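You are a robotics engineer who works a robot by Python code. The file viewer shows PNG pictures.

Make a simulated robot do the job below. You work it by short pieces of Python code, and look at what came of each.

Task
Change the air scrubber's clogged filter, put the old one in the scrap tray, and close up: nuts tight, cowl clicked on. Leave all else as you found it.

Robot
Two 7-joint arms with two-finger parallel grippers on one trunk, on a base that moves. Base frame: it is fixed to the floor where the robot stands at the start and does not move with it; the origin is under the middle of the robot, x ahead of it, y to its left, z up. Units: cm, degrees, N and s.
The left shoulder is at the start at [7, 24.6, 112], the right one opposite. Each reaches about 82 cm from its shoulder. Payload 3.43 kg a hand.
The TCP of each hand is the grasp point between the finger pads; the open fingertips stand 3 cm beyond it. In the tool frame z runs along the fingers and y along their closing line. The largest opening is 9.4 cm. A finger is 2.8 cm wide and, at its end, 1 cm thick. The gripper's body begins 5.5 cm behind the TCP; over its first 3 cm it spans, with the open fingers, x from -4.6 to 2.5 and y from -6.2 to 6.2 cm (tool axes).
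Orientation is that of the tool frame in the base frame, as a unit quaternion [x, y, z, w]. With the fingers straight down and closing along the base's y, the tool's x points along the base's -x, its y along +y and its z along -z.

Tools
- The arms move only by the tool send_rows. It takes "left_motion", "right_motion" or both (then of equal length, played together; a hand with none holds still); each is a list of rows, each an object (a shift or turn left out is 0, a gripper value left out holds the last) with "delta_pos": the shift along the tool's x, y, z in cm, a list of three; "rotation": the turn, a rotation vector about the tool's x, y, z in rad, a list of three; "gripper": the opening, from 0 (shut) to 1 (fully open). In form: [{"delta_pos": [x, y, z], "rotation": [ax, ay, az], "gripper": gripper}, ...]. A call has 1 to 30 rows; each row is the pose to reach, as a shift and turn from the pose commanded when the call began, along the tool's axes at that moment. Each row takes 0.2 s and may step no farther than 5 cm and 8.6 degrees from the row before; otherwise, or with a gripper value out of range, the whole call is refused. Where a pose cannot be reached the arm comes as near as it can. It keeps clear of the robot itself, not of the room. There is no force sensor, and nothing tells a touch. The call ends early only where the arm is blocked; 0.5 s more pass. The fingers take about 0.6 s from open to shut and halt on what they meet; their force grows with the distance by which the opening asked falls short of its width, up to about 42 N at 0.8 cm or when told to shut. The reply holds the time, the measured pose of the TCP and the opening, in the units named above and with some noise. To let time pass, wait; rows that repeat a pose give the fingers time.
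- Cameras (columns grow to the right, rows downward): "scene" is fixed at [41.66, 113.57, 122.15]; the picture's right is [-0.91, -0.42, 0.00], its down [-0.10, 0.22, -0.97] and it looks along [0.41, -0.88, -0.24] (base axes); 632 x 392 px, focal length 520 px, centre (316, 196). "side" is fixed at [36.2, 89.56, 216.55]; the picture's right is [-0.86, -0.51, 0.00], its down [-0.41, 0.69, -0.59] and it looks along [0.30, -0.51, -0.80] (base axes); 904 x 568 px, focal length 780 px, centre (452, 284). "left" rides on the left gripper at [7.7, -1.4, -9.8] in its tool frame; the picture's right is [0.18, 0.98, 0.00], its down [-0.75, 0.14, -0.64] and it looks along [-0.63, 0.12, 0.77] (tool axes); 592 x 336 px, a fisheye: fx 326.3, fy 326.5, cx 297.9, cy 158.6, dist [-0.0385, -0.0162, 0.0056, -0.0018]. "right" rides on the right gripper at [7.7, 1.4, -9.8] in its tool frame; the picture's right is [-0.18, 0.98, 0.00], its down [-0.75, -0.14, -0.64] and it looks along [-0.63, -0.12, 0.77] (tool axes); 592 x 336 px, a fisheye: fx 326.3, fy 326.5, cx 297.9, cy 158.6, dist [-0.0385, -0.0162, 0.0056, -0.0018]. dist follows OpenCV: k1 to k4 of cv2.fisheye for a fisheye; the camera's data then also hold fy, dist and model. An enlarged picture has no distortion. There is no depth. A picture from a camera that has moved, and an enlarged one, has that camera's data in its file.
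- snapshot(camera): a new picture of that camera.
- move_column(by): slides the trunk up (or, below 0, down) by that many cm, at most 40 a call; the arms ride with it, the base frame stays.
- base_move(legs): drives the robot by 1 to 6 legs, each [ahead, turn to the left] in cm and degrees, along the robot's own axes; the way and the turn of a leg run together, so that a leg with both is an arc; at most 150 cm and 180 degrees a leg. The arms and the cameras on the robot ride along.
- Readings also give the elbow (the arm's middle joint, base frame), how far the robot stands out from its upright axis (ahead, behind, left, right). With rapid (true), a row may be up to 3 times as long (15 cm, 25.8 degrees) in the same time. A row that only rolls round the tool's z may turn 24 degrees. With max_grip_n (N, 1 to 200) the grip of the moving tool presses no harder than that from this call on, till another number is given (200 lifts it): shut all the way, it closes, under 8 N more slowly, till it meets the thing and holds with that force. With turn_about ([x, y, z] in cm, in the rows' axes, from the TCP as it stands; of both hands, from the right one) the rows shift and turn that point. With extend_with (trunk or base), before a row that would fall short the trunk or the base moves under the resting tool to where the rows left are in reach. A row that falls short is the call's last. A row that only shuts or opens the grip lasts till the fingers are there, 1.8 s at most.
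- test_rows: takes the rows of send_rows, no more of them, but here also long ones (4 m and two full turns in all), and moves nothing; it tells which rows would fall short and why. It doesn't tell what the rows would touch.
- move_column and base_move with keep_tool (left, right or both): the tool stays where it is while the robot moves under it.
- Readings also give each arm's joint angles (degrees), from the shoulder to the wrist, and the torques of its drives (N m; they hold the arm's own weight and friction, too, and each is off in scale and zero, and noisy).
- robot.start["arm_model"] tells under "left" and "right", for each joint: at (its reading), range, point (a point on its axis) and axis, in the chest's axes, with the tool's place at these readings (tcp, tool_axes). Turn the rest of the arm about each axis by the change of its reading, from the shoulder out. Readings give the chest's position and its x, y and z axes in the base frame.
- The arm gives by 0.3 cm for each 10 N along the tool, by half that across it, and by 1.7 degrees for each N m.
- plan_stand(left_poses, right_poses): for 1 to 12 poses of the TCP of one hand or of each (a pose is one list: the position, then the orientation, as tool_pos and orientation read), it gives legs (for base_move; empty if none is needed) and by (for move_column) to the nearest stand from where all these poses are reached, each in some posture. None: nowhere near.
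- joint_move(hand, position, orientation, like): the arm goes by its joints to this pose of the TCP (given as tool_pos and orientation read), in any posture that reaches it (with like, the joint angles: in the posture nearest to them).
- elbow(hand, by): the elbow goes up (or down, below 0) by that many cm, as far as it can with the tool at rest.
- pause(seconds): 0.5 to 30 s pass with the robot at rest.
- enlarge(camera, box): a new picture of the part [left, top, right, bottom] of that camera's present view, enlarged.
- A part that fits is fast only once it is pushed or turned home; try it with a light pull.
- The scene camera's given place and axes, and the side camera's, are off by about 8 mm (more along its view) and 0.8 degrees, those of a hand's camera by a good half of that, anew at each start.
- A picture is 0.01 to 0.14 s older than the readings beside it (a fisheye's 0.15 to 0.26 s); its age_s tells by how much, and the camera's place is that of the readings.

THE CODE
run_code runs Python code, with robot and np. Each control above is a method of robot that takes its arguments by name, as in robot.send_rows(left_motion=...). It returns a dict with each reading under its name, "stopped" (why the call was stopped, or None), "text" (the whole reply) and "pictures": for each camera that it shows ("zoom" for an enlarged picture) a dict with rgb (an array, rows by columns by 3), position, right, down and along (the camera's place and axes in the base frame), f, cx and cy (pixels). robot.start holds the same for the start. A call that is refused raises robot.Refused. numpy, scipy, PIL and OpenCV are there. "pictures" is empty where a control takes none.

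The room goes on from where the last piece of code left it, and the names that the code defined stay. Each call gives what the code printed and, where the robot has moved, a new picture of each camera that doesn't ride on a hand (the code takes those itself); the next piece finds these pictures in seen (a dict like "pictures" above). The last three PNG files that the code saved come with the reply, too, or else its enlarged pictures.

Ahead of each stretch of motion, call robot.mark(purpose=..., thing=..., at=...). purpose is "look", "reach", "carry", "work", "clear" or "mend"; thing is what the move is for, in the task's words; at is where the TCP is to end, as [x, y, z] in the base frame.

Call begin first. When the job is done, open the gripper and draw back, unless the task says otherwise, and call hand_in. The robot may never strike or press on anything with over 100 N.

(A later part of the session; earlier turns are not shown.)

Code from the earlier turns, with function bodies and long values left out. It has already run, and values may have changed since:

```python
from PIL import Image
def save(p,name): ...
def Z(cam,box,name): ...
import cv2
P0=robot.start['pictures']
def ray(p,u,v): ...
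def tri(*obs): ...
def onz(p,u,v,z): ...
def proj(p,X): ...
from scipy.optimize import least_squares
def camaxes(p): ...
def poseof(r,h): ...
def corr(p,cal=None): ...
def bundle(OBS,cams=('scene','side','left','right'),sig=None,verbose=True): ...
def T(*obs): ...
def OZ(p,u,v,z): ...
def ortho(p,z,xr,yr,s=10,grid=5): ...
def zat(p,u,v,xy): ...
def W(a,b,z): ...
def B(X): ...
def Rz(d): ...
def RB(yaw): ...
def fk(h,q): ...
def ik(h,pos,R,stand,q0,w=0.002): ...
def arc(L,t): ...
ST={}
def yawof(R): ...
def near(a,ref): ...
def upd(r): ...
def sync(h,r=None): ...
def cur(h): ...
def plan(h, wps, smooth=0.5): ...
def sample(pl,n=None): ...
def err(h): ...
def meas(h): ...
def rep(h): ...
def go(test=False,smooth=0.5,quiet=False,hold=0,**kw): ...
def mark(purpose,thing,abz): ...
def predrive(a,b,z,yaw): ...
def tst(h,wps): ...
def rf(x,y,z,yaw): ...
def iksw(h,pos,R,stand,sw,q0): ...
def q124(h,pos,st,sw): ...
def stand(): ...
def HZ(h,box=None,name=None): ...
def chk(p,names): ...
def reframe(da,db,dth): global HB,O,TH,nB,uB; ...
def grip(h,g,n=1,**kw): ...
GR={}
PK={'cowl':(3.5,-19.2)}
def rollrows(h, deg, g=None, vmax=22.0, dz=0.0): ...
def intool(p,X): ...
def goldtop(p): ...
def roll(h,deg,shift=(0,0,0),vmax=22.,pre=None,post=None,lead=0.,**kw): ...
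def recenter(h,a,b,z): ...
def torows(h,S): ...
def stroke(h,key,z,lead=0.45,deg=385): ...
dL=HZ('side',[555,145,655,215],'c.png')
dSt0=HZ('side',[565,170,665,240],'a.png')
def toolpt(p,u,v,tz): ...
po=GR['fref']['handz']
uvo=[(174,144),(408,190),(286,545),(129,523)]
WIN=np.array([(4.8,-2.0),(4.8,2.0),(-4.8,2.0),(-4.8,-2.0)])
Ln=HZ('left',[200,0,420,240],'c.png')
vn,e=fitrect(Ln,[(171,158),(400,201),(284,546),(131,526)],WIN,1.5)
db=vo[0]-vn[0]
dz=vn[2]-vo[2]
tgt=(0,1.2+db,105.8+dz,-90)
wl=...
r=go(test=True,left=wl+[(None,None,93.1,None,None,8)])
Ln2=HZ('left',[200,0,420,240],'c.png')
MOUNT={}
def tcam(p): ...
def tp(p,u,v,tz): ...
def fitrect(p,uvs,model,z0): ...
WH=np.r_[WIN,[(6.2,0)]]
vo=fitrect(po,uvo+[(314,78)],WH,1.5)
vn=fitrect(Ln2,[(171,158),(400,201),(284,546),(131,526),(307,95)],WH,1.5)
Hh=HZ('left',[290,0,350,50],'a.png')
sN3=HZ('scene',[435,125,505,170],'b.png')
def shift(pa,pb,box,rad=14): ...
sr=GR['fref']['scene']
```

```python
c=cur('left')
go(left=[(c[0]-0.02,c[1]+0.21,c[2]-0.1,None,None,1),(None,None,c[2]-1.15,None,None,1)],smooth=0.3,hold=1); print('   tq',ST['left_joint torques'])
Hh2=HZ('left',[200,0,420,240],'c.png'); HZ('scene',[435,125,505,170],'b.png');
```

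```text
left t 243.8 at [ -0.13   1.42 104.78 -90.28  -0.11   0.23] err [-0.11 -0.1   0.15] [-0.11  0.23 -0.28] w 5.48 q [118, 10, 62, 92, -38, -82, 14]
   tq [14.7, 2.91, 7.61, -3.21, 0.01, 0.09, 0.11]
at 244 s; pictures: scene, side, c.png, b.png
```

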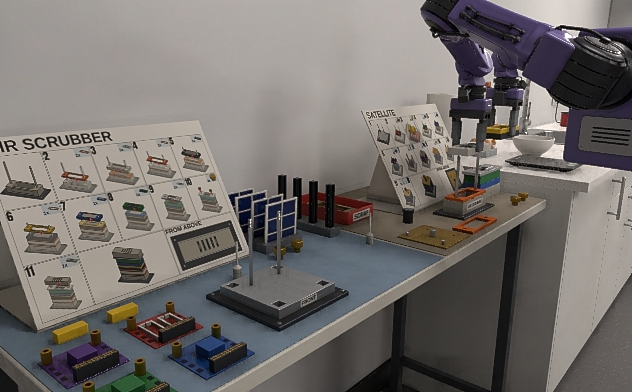

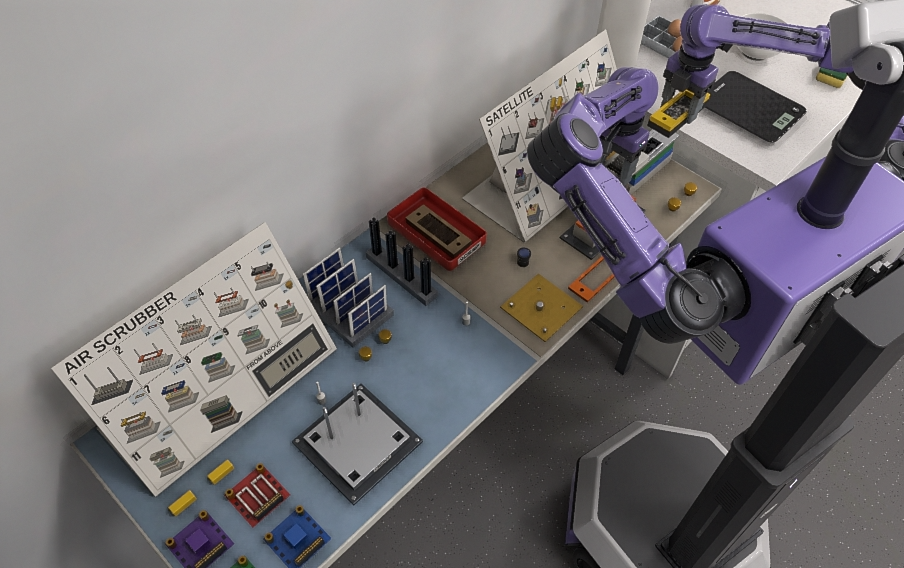

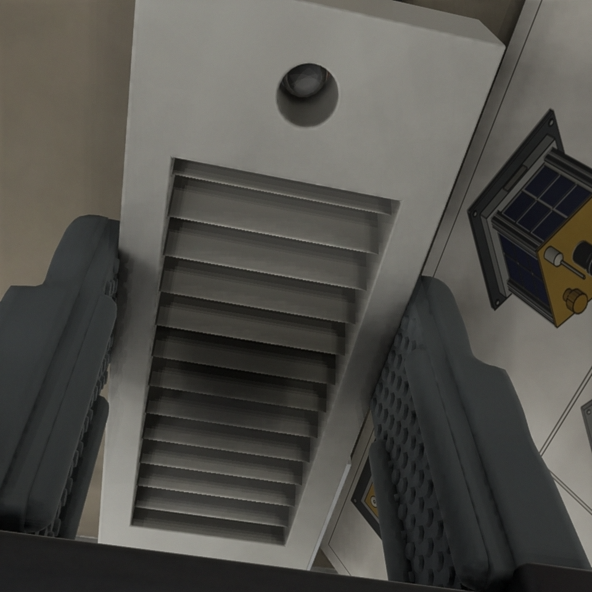

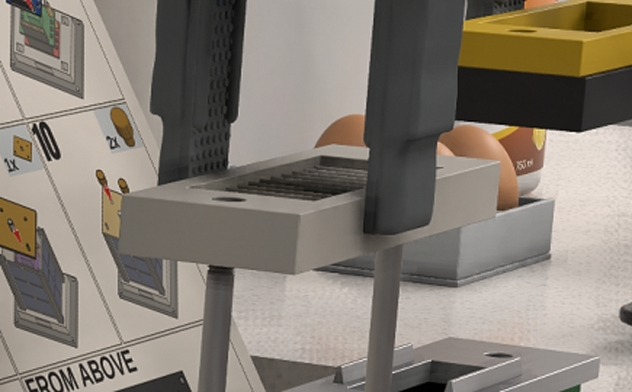

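```python
go(left=[(None,None,94.3,None,None,4.5),(None,None,93.15,None,None,1.8)],smooth=0.6,hold=1); print('   tq',ST['left_joint torques'])
HZ('left',[200,0,420,240],'c.png'); HZ('scene',[435,160,505,205],'b.png');
```

```text
left t 247.7 at [ -0.     1.55  93.61 -90.12  -1.06  -0.05] err [0.02 0.03 0.46] [-1.06 -0.05 -0.12] w 5.48 q [106, 8, 56, 90, -52, -69, 13]
   tq [12.52, 0.38, 5.63, -1.32, 0.09, -0.27, -0.01]
at 248 s; pictures: scene, side, c.png, b.png
```

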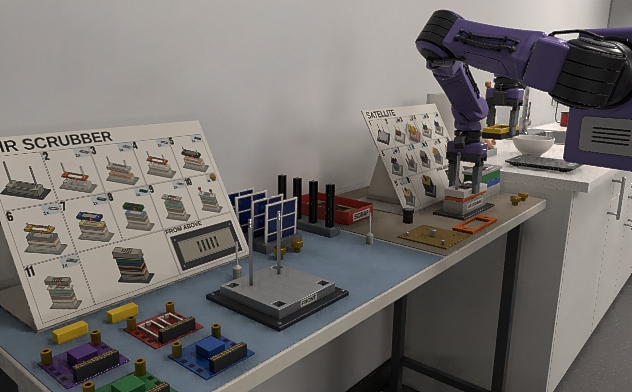

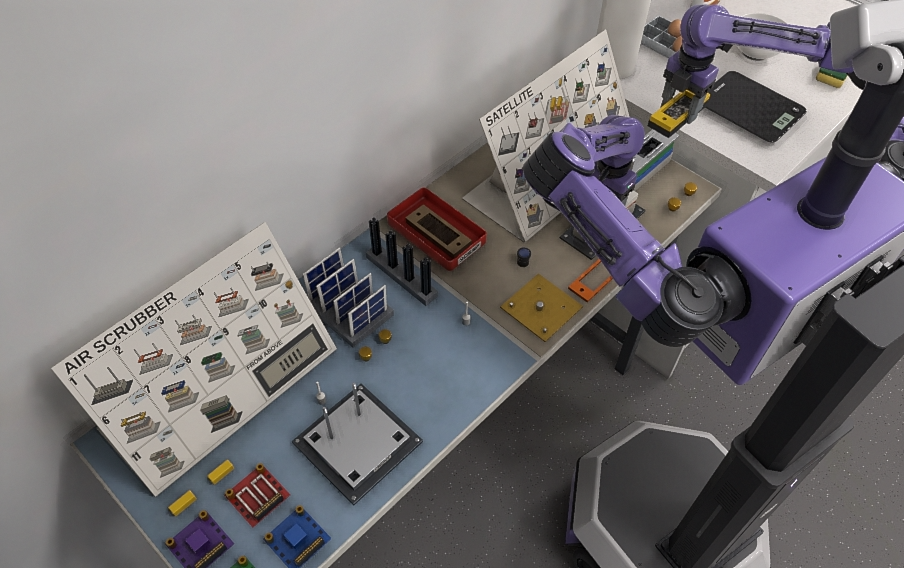

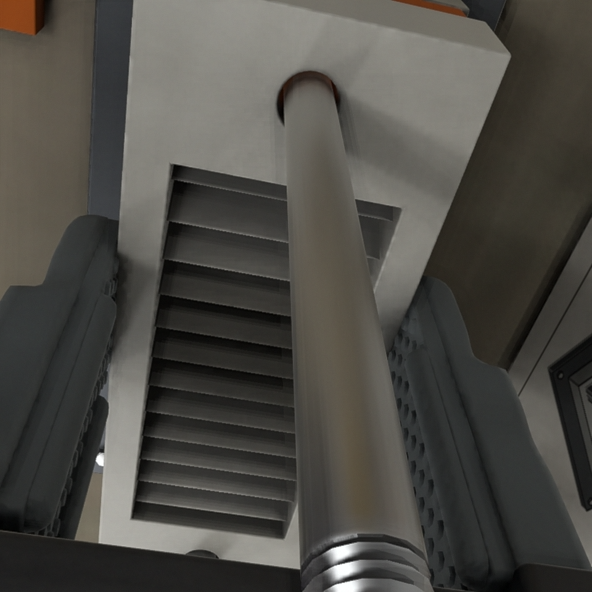

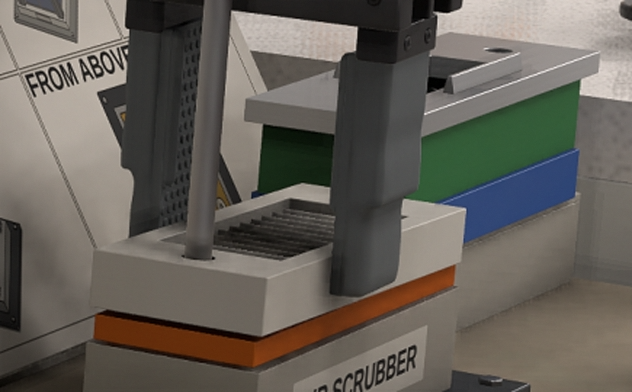

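```python
HZ('scene',[420,110,530,215],'a.png'); HZ('left',None,'b.png'); HZ('scene',[440,180,485,210],'c.png');
print(ST['chest position'],ST['chest axes'])
```

```text
[22.62, -5.02, 122.13] [[0.8993, -0.4374, 0.0003], [0.4374, 0.8993, -0.0002], [-0.0002, 0.0003, 1.0]]
at 248 s; pictures: a.png, b.png, c.png
```

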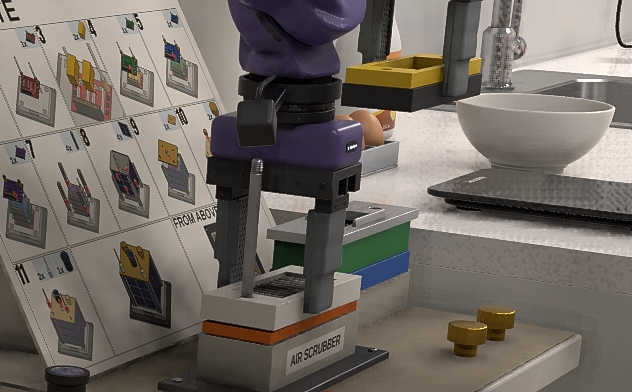

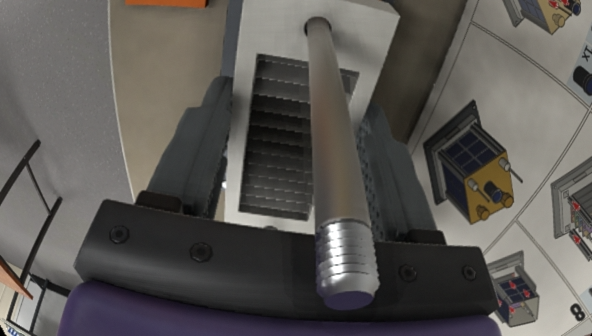

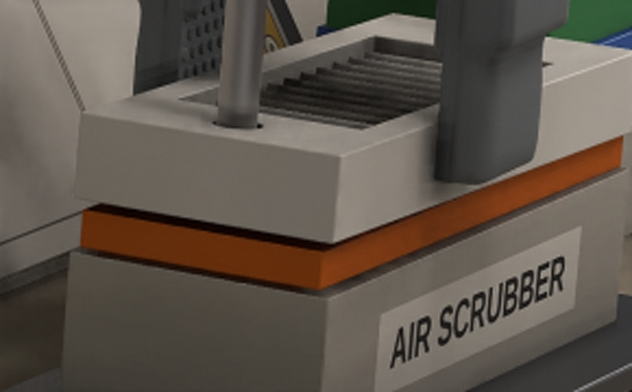

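```python
c=cur('left')
mark('clear','new filter',(0,1.2,106))
go(left=[(None,c[1]-0.2,c[2]+0.1,None,None,1),(None,None,None,None,0.76,1)],smooth=0.3,hold=1); print('   tq',ST['left_joint torques'])
HZ('left',[200,0,420,240],'c.png'); HZ('scene',[435,160,505,205],'b.png');
```

```text
left t 249.4 at [ -0.13   1.35  93.41 -90.12  -0.09   0.07] err [-0.11  0.03  0.16] [-0.09  0.07 -0.12] w 7.07 q [106, 7, 56, 89, -52, -70, 13]
   tq [14.76, 1.48, 7.22, -2.43, 0.08, 0.02, 0.05]
at 249 s; pictures: scene, side, c.png, b.png
```

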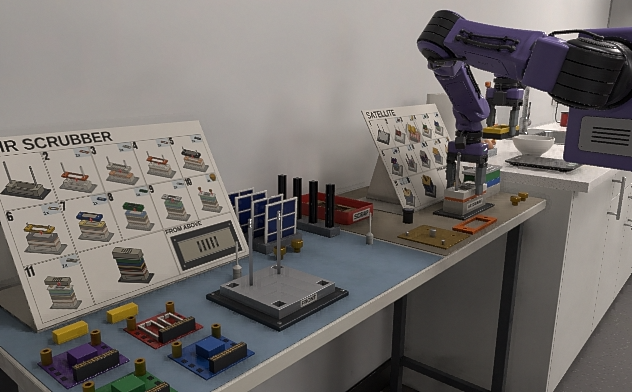

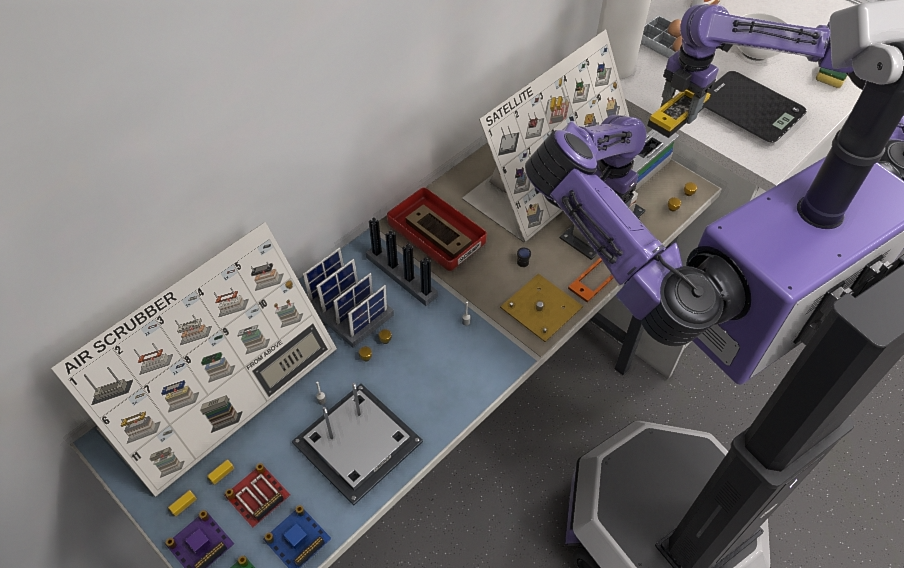

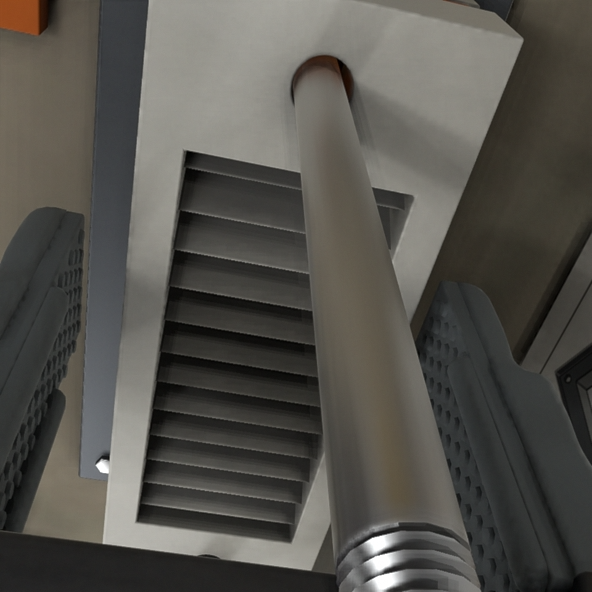

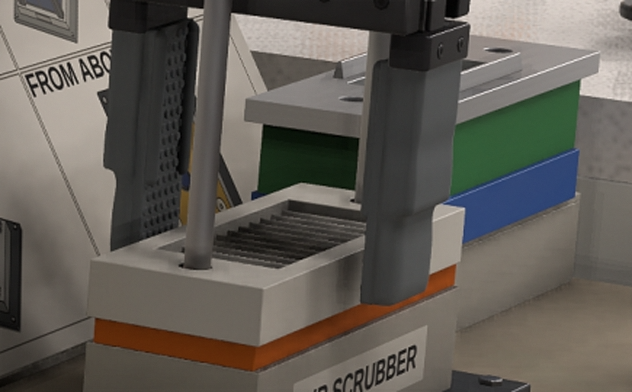

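```python
wl=[(0,1.25,106,-90,0.76,10),(-8.3,13.2,106,-90,0.72,13),(-8.3,13.2,89.5,-90,0.72,13),(-8.3,13.2,88.0,-90,0.72,3)]
r=go(test=True,left=wl)
if 'every row' in r['text']:
    mark('reach','upper gasket',(-8.3,13.2,88.2))
    go(left=wl,smooth=0.6,hold=1); print('   tq',ST['left_joint torques'])
Lg5=HZ('left',[200,0,420,240],'c.png'); save(PK['gasket']['handz'],'a.png'); HZ('scene',[435,190,515,245],'b.png');
print(shift(PK['gasket']['handz'],Lg5,(270,20,360,110)),shift(PK['gasket']['handz'],Lg5,(120,470,300,540)))
```

```text
24 rows; every row is in reach
left t 254.5 at [ -8.52  13.1   88.26 -90.12   0.     0.  ] err [-0.22 -0.1   0.26] [ 0.    0.   -0.12] w 6.76 q [108, 23, 46, 119, -77, -58, 28]
   tq [12.02, 0.88, 6.57, -0.42, 0.06, 0.09, 0.03]
[ 4.47 -0.28  0.99] [ 3.55 -1.56  0.99]
at 255 s; pictures: scene, side, c.png, a.png, b.png
```

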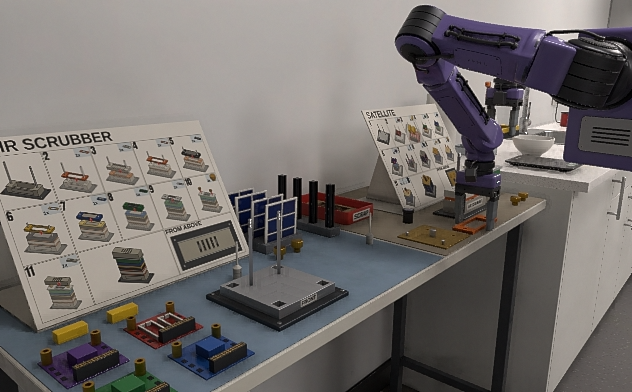

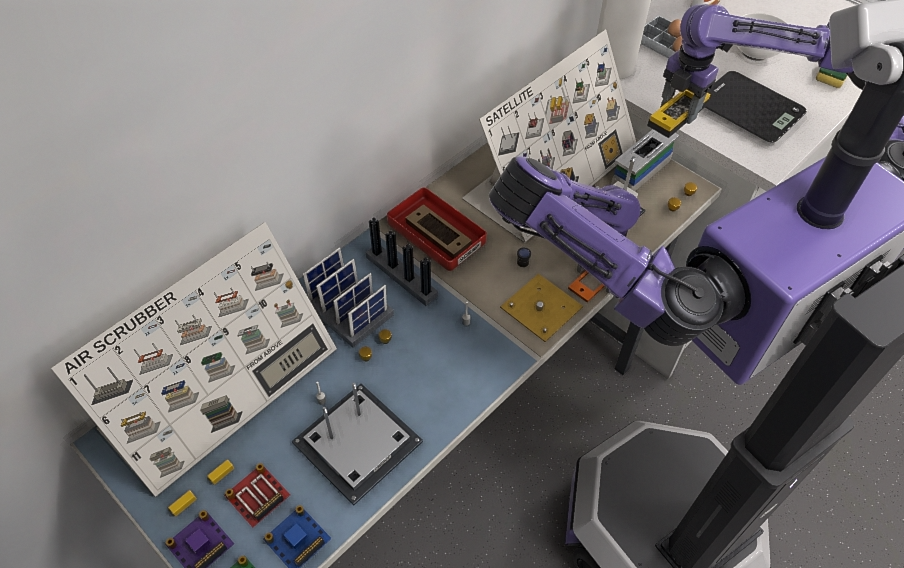

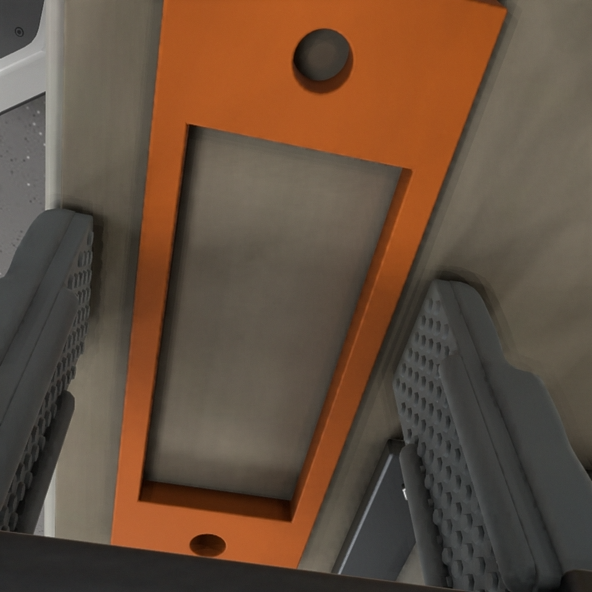

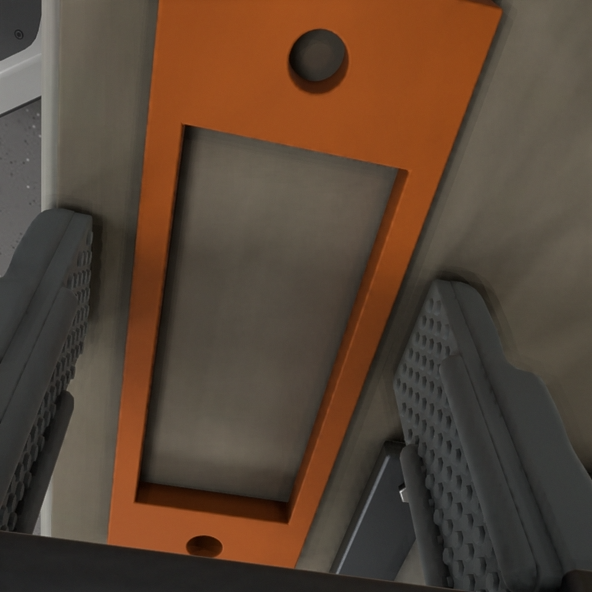

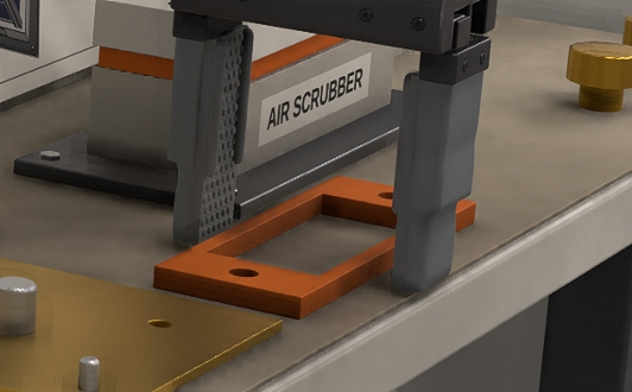

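```python
grip('left',0,n=2,max_grip_n=30)
Lg6=HZ('left',[200,0,420,240]); gz=GR['gref']['handz']
print(shift(gz,Lg6,(160,110,215,165)),shift(gz,Lg6,(170,525,240,560)))
wl=[(None,None,92,None,None,7),(-8.3,13.2,106.5,-90,None,13),(0,1.2,106.5,-90,None,11),(0,1.2,105.6,-90,None,3)]
r=go(test=True,left=wl)
if 'every row' in r['text'] and 4.9<ST['left_width']<5.3:
    mark('carry','upper gasket',(0,1.2,94.8))
    go(left=wl,smooth=0.7,hold=3)
Lg7=HZ('left',[200,0,420,240],'c.png'); sg7=HZ('scene',[435,125,505,170],'b.png'); save(gz,'a.png')
sr=GR['gref']['scene']; print('gasket in scene',shift(sr,sg7,(120,160,175,215)),shift(sr,sg7,(270,175,330,225)),shift(sr,sg7,(450,130,505,175)))
```

```text
left t 255.9 at [ -8.49  13.12  88.22 -90.12   0.     0.  ] err [-0.19 -0.08  0.22] [ 0.    0.   -0.12] w 5.09 q [108, 23, 46, 119, -77, -58, 28]
   tq [12.5, 0.91, 6.58, -0.42, 0.04, 0.03, 0.05]
[-14.   -11.4    0.48] [1.84 1.19 0.93]
20 rows; every row is in reach
left t 260.8 at [  0.02   1.26 105.72 -90.12   0.     0.  ] err [0.02 0.06 0.12] [ 0.    0.   -0.12] w 5.09 q [118, 10, 63, 91, -37, -83, 15]
gasket in scene [1.04 3.91 0.92] [-1.88  3.85  0.97] [-2.04  2.53  0.91]
at 261 s; pictures: scene, side, c.png, b.png, a.png
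```

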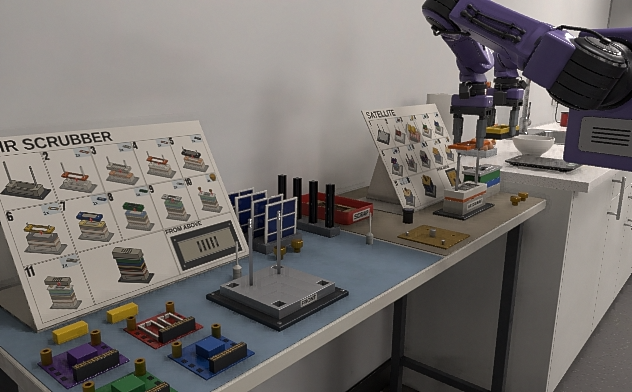

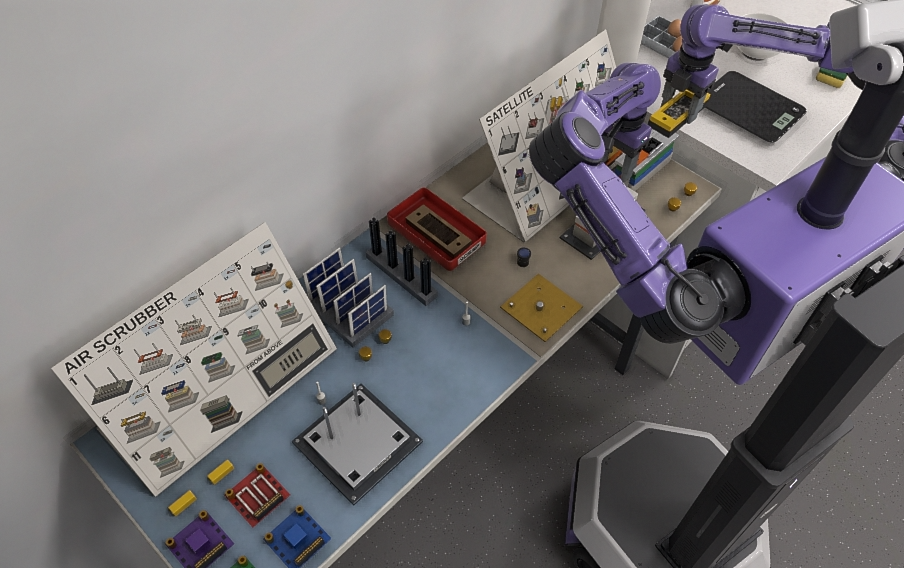

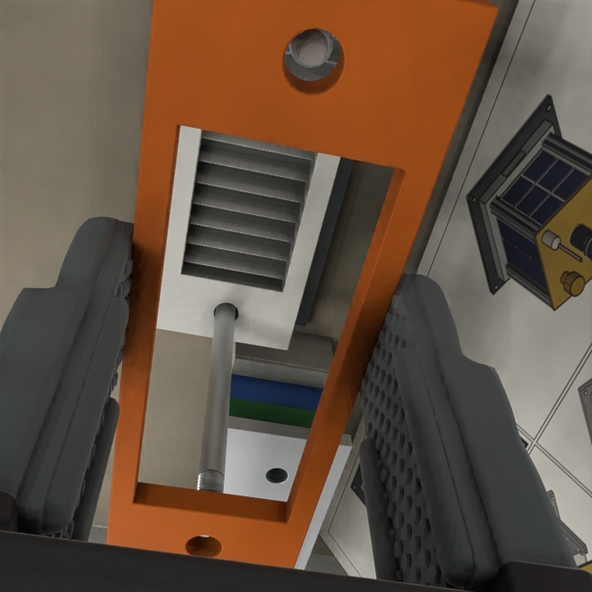

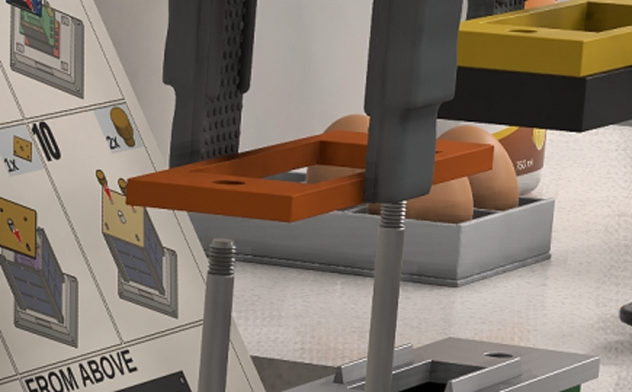

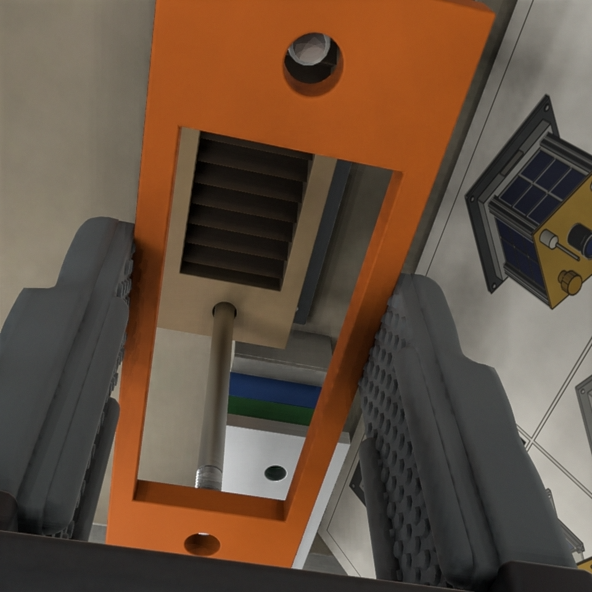

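```python
print('hole',tp(Lg7,314,61,2.25),'rod',tp(Lg7,313,47,105.75-101.88))
go(left=[(0,1.13,105.4,None,None,1),(None,None,104.0,None,None,1.2)],smooth=0.3); print('   tq',ST['left_joint torques'])
Lg8=HZ('left',[200,0,420,240],'a.png'); s=shift(Lg7,Lg8,(170,525,240,560)); print(s)
if err('left')[0][2]<0.35 and abs(s[1])<3:
    go(left=[(None,1.1,96,None,None,4.5),(None,None,94.6,None,None,1.8)],smooth=0.6,hold=1); print('   tq',ST['left_joint torques'])
HZ('left',[200,0,420,240],'c.png'); HZ('scene',[435,160,505,205],'b.png');
```

```text
hole [5.12 0.03 2.25] rod [4.97 0.13 3.87]
left t 262.9 at [ -0.18   0.94 104.16 -90.12   0.     0.  ] err [-0.18 -0.19  0.16] [ 0.    0.   -0.12] w 5.09 q [117, 9, 62, 91, -38, -81, 14]
   tq [14.56, 2.68, 7.29, -3.54, -0.06, 0.09, 0.14]
[-0.02  0.09  0.95]
left t 266.4 at [ -0.07   1.01  94.71 -90.12   0.     0.  ] err [-0.07 -0.09  0.11] [ 0.    0.   -0.12] w 5.09 q [108, 7, 57, 89, -50, -72, 14]
   tq [15.08, 2.65, 7.77, -2.25, -0.04, -0.04, 0.13]
at 266 s; pictures: scene, side, a.png, c.png, b.png
```

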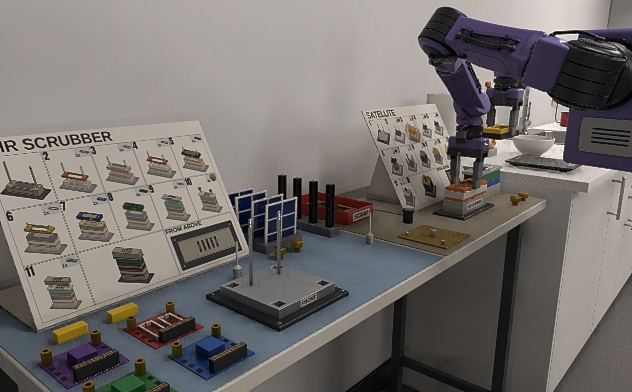

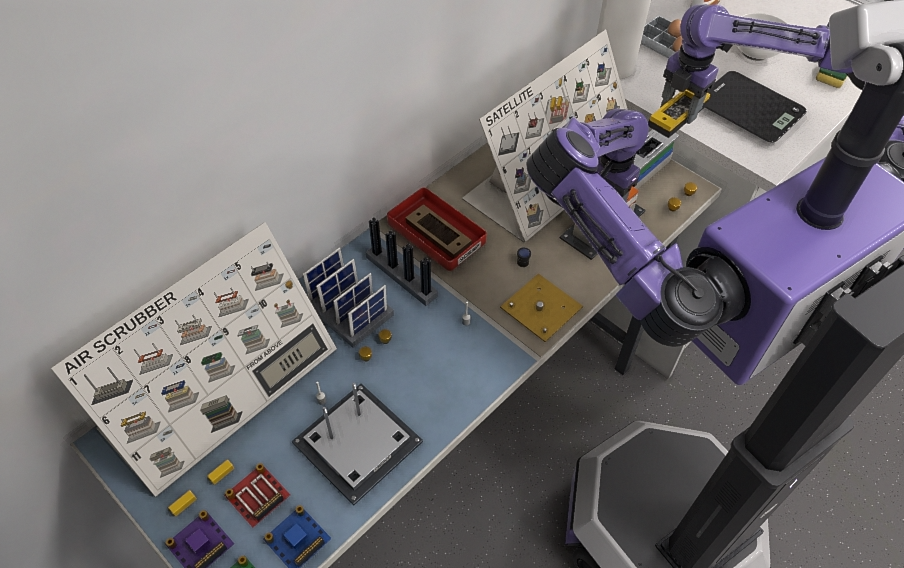

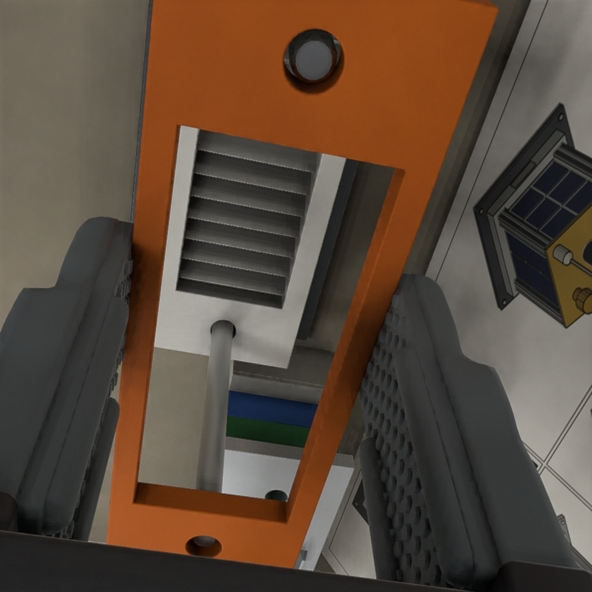

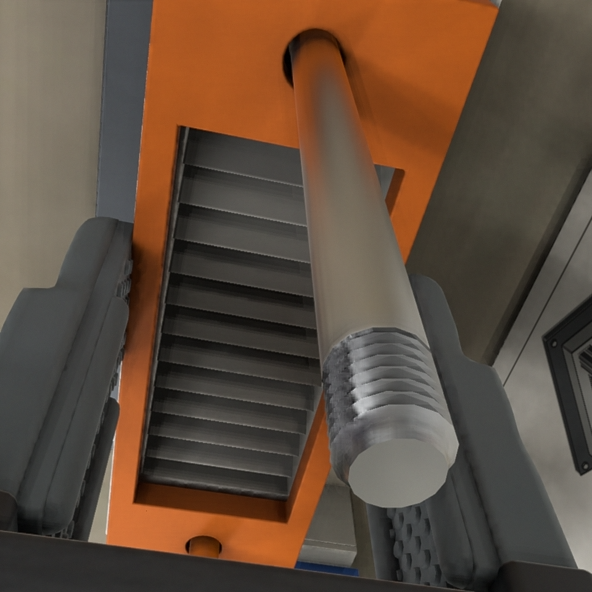

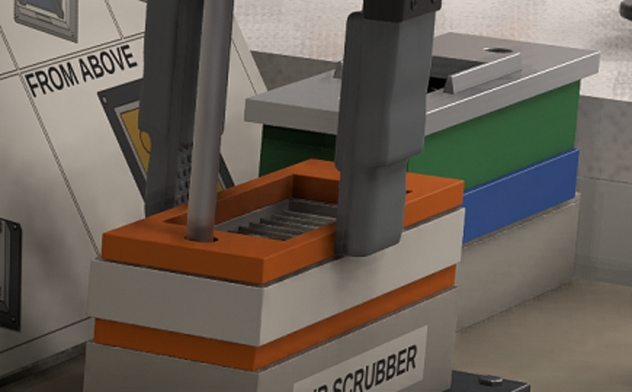

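```python
mark('clear','upper gasket',(9,40,108))
go(left=[(None,None,94.55,None,0.74,1)],smooth=0.2,hold=1,quiet=True)
wl=[(0,1.2,106.5,-90,0.8,10),(1,22,108,-90,0.9,14),(9,40,108,-90,1,14)]
r=go(test=True,left=wl); assert 'every row' in r['text']
go(left=[wl[0]],smooth=0.5,quiet=True)
mark('carry','black and yellow layers',(0,-0.1,96.1))
wr=[(0,-21.9,107,90,None,0.15),(0,-0.1,107,90,None,8),(0,-0.1,106.5,90,None,2)]
go(left=wl[1:],right=wr,smooth=0.9,hold=3); print(B(ST['left_elbow']))
ref=GR['b2ref']; print(ref['meas'])
d2=HZ('side',[570,135,670,205],'c.png'); h2_=HZ('right',[150,0,400,240]); HZ('scene',[435,125,505,170],'b.png')
print('side',[shift(ref['side'],d2,b) for b in [(270,280,330,325),(320,400,370,470),(155,270,215,360),(640,60,715,130)]])
print('hand',[shift(ref['handz'],h2_,b) for b in [(150,40,450,250),(260,450,500,540)]])
```

```text
23 rows; every row is in reach
left t 275.7 at [  9.    39.79 108.09 -90.28  -0.09   0.07] err [ 0.   -0.21  0.09] [-0.09  0.07 -0.28] w 9.19 q [134, 70, 48, 104, -44, -104, -18]
right t 275.7 at [  0.02  -0.04 106.6   89.81   0.23   0.11] err [0.02 0.06 0.1 ] [ 0.23  0.11 -0.19] w 5.51 q [100, 24, 85, 97, -47, -106, 4]
[-18.581  58.969 128.71 ]
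[  0.034  -0.116 106.5    89.81    0.231   0.11 ]
side [array([-2.8 ,  2.97,  1.  ]), array([-2.64,  3.1 ,  0.99]), array([-2.71,  3.  ,  1.  ]), array([-2.91,  2.69,  0.99])]
hand [array([-0.13, -0.  ,  1.  ]), array([ 0.11, -0.01,  1.  ])]
at 276 s; pictures: scene, side, c.png, b.png
```

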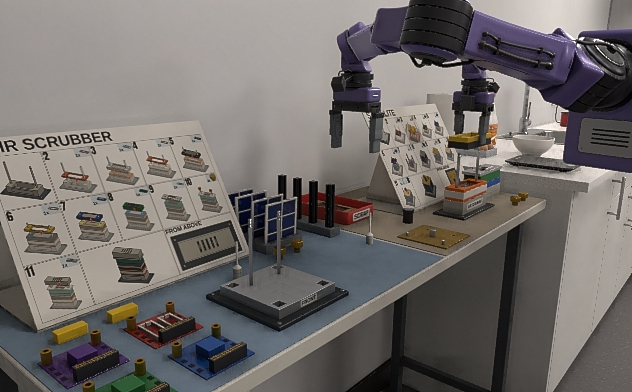

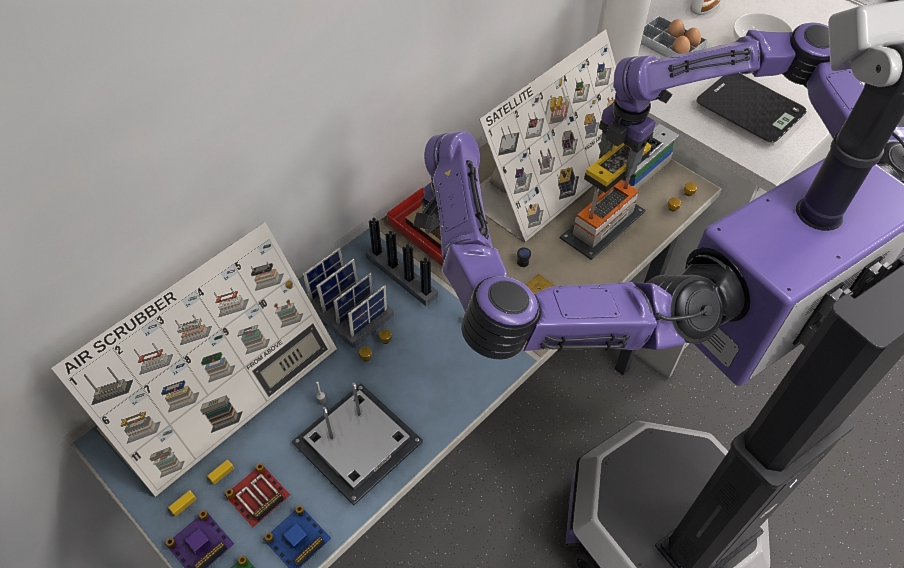

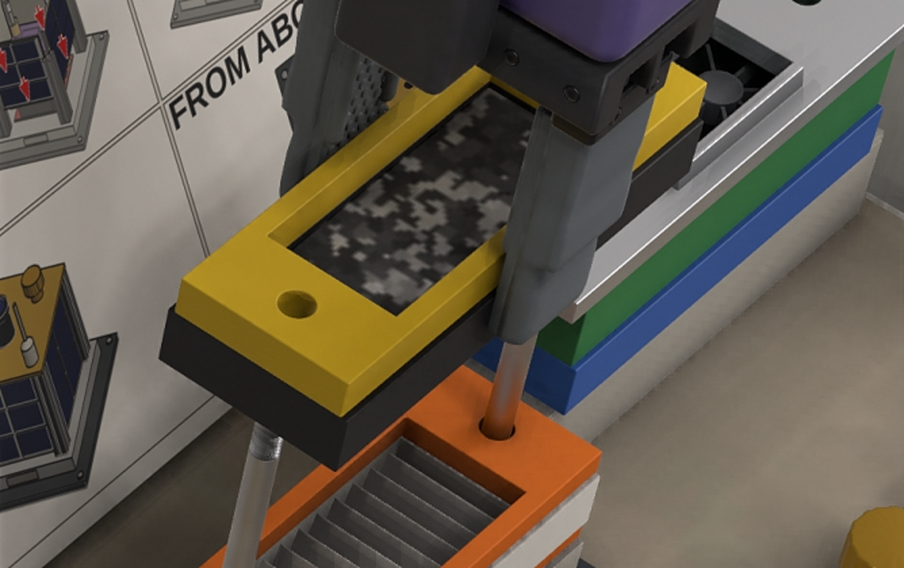

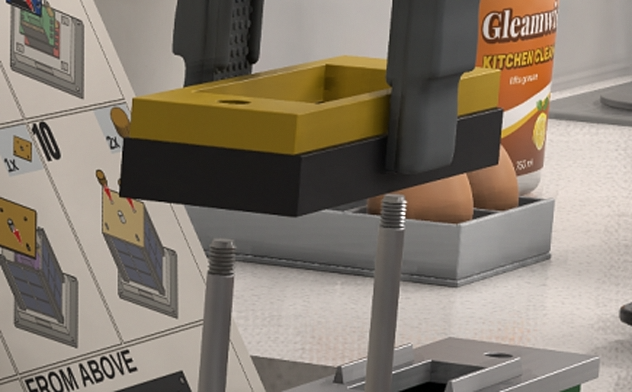

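```python
go(right=[(0,-0.18,106.2,None,None,1.2),(None,None,104.7,None,None,1.5)],smooth=0.3); print('   tq',ST['right_joint torques'])
h3=HZ('right',[150,0,400,240]); s=shift(ref['handz'],h3,(260,450,500,540)); print(s)
if err('right')[0][2]<0.3 and abs(s[1])<2:
    go(right=[(None,None,101.8,None,None,2)],smooth=0.4); print('   tq',ST['right_joint torques'])
h3=HZ('right',[150,0,400,240],'a.png'); print(shift(ref['handz'],h3,(260,450,500,540)))
HZ('side',[570,150,670,220],'c.png'); HZ('scene',[435,135,505,180],'b.png');
```

```text
right t 277.7 at [  0.02  -0.15 105.35  89.72   0.2   -0.3 ] err [0.02 0.03 0.65] [ 0.2  -0.3  -0.28] w 5.51 q [99, 25, 84, 97, -49, -104, 3]
   tq [9.43, -0.14, 3.59, 1.2, 0.1, 0.29, 0.12]
[0.08 0.02 1.  ]
[0.07 0.02 1.  ]
at 278 s; pictures: scene, side, a.png, c.png, b.png
```

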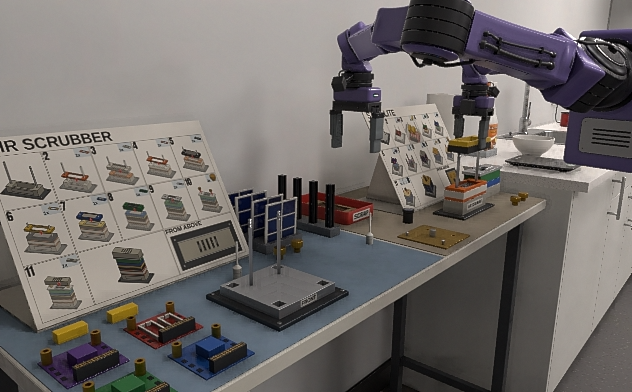

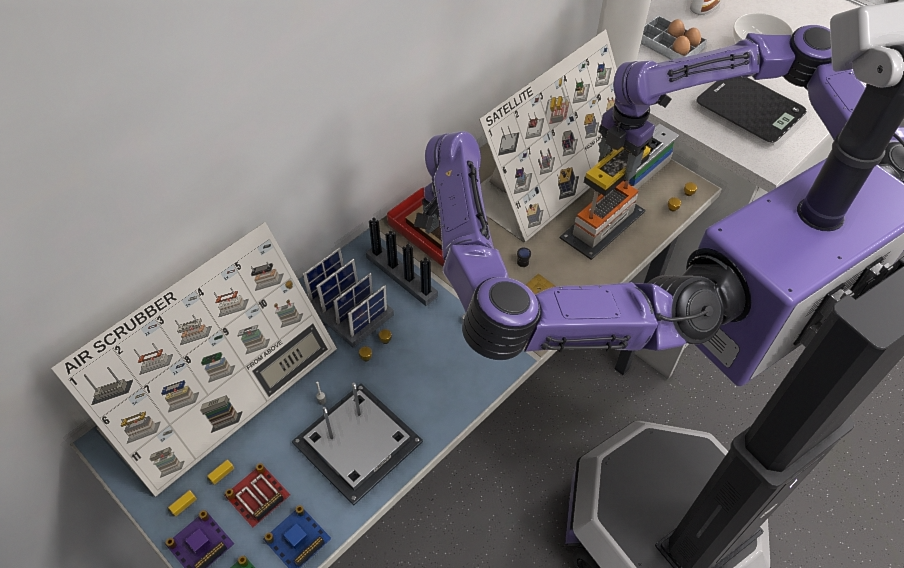

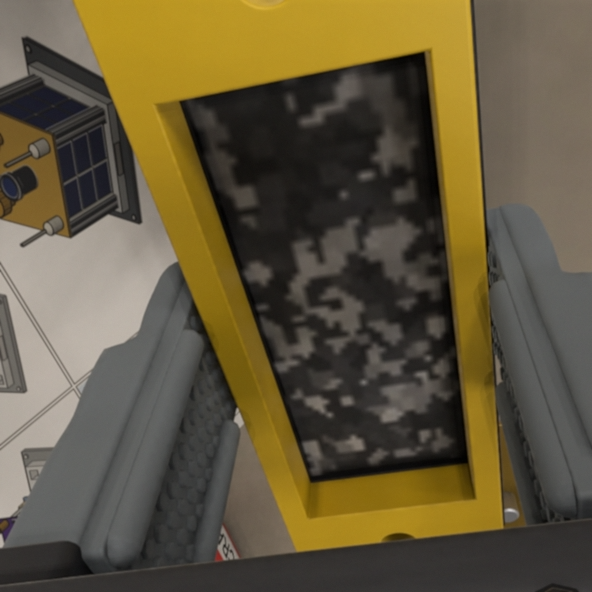

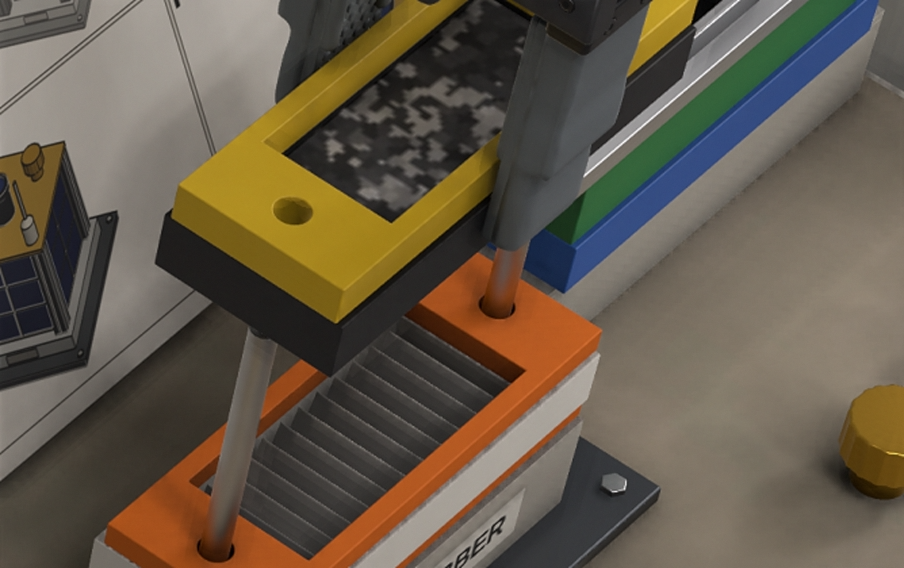

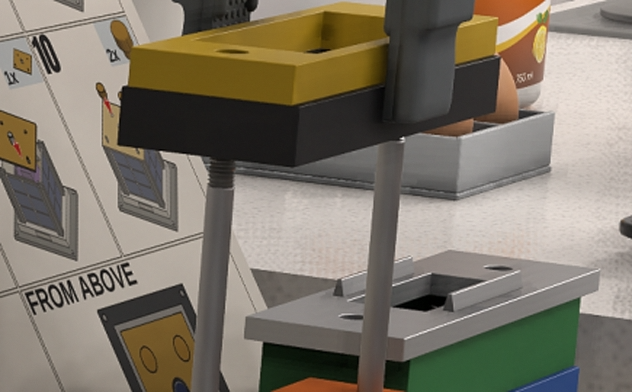

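```python
dB2=HZ('side',[570,135,670,205],'c.png'); sB2=HZ('scene',[435,125,505,170],'b.png')
dB3=HZ('side',[580,160,630,195],'a.png')
print('vs ref',[shift(ref['side'],dB2,b,rad=45) for b in [(270,280,330,325),(320,400,370,470),(155,270,215,360),(640,60,715,130)]])
print(proj(corr(dB2),[W(0.1,6,104),W(0,6.1,104),W(0,6,104.1)])-proj(corr(dB2),W(0,6,104)))
```

```text
vs ref [array([-7.01, 31.18,  1.  ]), array([-7.8 , 30.74,  0.91]), array([-6.52, 30.25,  0.99]), array([-9.53, 31.84,  0.84])]
[[-3.183 -2.029]
 [-2.463  2.036]
 [ 0.653 -2.843]]
at 278 s; pictures: c.png, b.png, a.png
```

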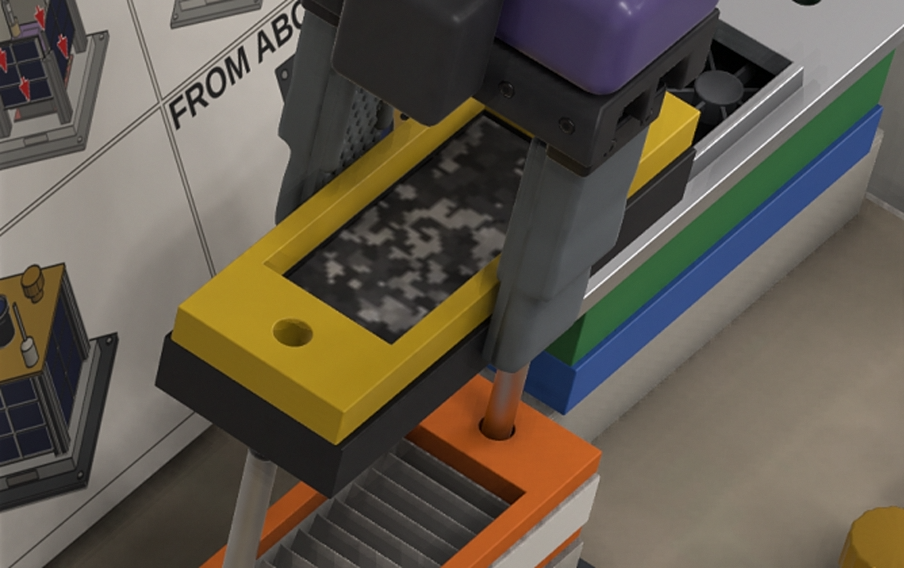

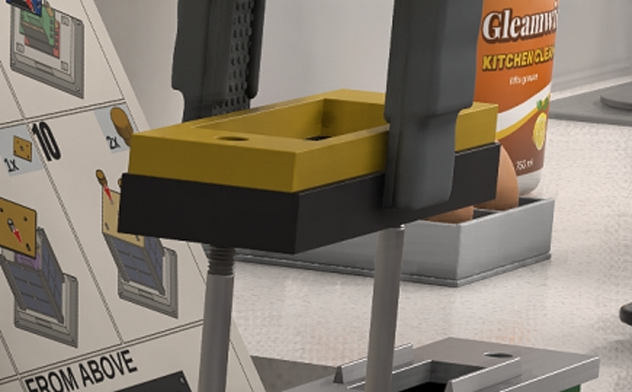

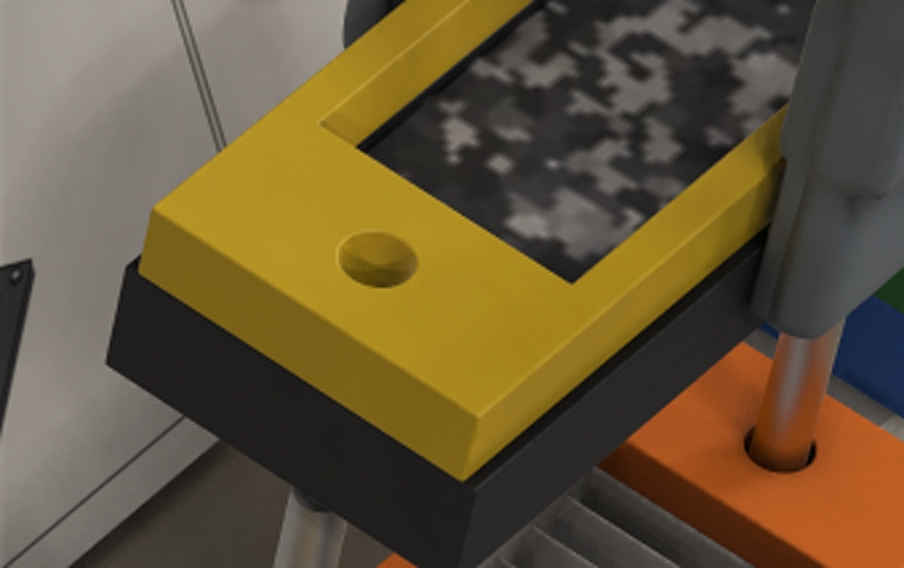

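```python
sr=GR['gref']['scene']
def TB(*o): x,e=T(*o); return B(x).round(2),e
rn=TB((dL,391,343),(sr,222,241)); rf_=TB((dL,684,98),(sr,394,197)); print('rods',rn,rf_)
cs=[TB((dB2,155,388),(sB2,118,235)),TB((dB2,331,498),(sB2,296,253)),TB((dB2,684,200),(sB2,497,199))]; print(cs)
ct=[TB((dB2,339,447),(sB2,299,194)),TB((dB2,695,147),(sB2,500,144))]; print(ct)
print('yellow hole',TB((dB2,292,332),(sB2,233,138)))
c0,c1,c2=[c[0] for c in cs]; print('centre',(c0+c2)/2,'rod centre',(rn[0]+rf_[0])/2,'size',np.linalg.norm(c0-c1),np.linalg.norm(c1-c2),'yaw',np.degrees(np.arctan2(-(c1-c2)[0],(c1-c2)[1])),np.degrees(np.arctan2(-(rn[0]-rf_[0])[0],(rn[0]-rf_[0])[1])))
# on the rods, before the lift
print('on rods: front corners',B(OZ(dSt0,318,417,94.35)),B(OZ(dSt0,660,124,94.35)),' now',B(OZ(dB2,339,447,ct[0][0][2])),B(OZ(dB2,695,147,ct[0][0][2])))
```

```text
rods (array([  0.02,   6.24, 101.88]), [0.01, 0.01]) (array([  0.04,  -6.2 , 101.88]), [0.03, 0.03])
[(array([  2.86,   7.27, 101.86]), [0.02, 0.02]), (array([ -2.7 ,   7.23, 101.95]), [0.04, 0.04]), (array([ -2.69,  -7.75, 101.94]), [0.01, 0.01])]
[(array([ -2.6 ,   7.2 , 103.66]), [0.07, 0.07]), (array([ -2.56,  -7.83, 103.66]), [0.04, 0.04])]
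yellow hole (array([  0.08,   6.  , 104.92]), [0.04, 0.04])
centre [  0.085  -0.24  101.9  ] rod centre [  0.03   0.02 101.88] size 5.560872233741754 14.980006675565937 yaw 0.03824817823907982 0.09211532178133784
on rods: front corners [-2.586  7.32  94.35 ] [-2.647 -7.584 94.35 ]  now [ -2.54    7.218 103.66 ] [ -2.526  -7.822 103.66 ]
at 278 s; pictures: none, as the robot has not moved
```

```python
mark('mend','black and yellow layers',(0,0.08,104.7))
go(right=[(None,None,105.8,None,None,2.5),(-0.05,0.08,105.8,None,None,1.2),(None,None,104.9,None,None,1.2)],smooth=0.25); print('   tq',ST['right_joint torques'])
dB4=HZ('side',[570,135,670,205],'c.png'); print([shift(dB2,dB4,b,rad=30) for b in [(265,310,325,355),(310,420,370,500)]])
ok=err('right')[0][2]<0.25
if ok:
    mark('carry','black and yellow layers',(0,0,96.1))
    go(right=[(None,None,102.6,None,None,2)],smooth=0.4); print('   tq',ST['right_joint torques'])
h3=HZ('right',[150,0,400,240],'a.png'); print(shift(ref['handz'],h3,(260,450,500,540))); HZ('scene',[435,135,505,180],'b.png');
```

```text
right t 279.7 at [  0.04   0.1  104.83  89.81   0.07   0.09] err [ 0.09  0.02 -0.07] [ 0.07  0.09 -0.19] w 5.51 q [98, 24, 84, 97, -50, -105, 4]
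   tq [16.14, 0.96, 9.7, -0.03, -0.15, 0.08, 0.09]
[array([-8.59, 20.21,  0.99]), array([-8.5 , 19.82,  0.96])]
right t 281.5 at [ -0.14   0.2  104.46  89.72   0.12  -0.97] err [-0.09  0.12  1.86] [ 0.12 -0.97 -0.28] w 5.51 q [97, 24, 85, 98, -52, -104, 4]
   tq [0.32, -0.87, -3.37, 2.69, 0.48, 0.87, 0.09]
[0.08 0.01 1.  ]
at 281 s; pictures: scene, side, c.png, a.png, b.png
```

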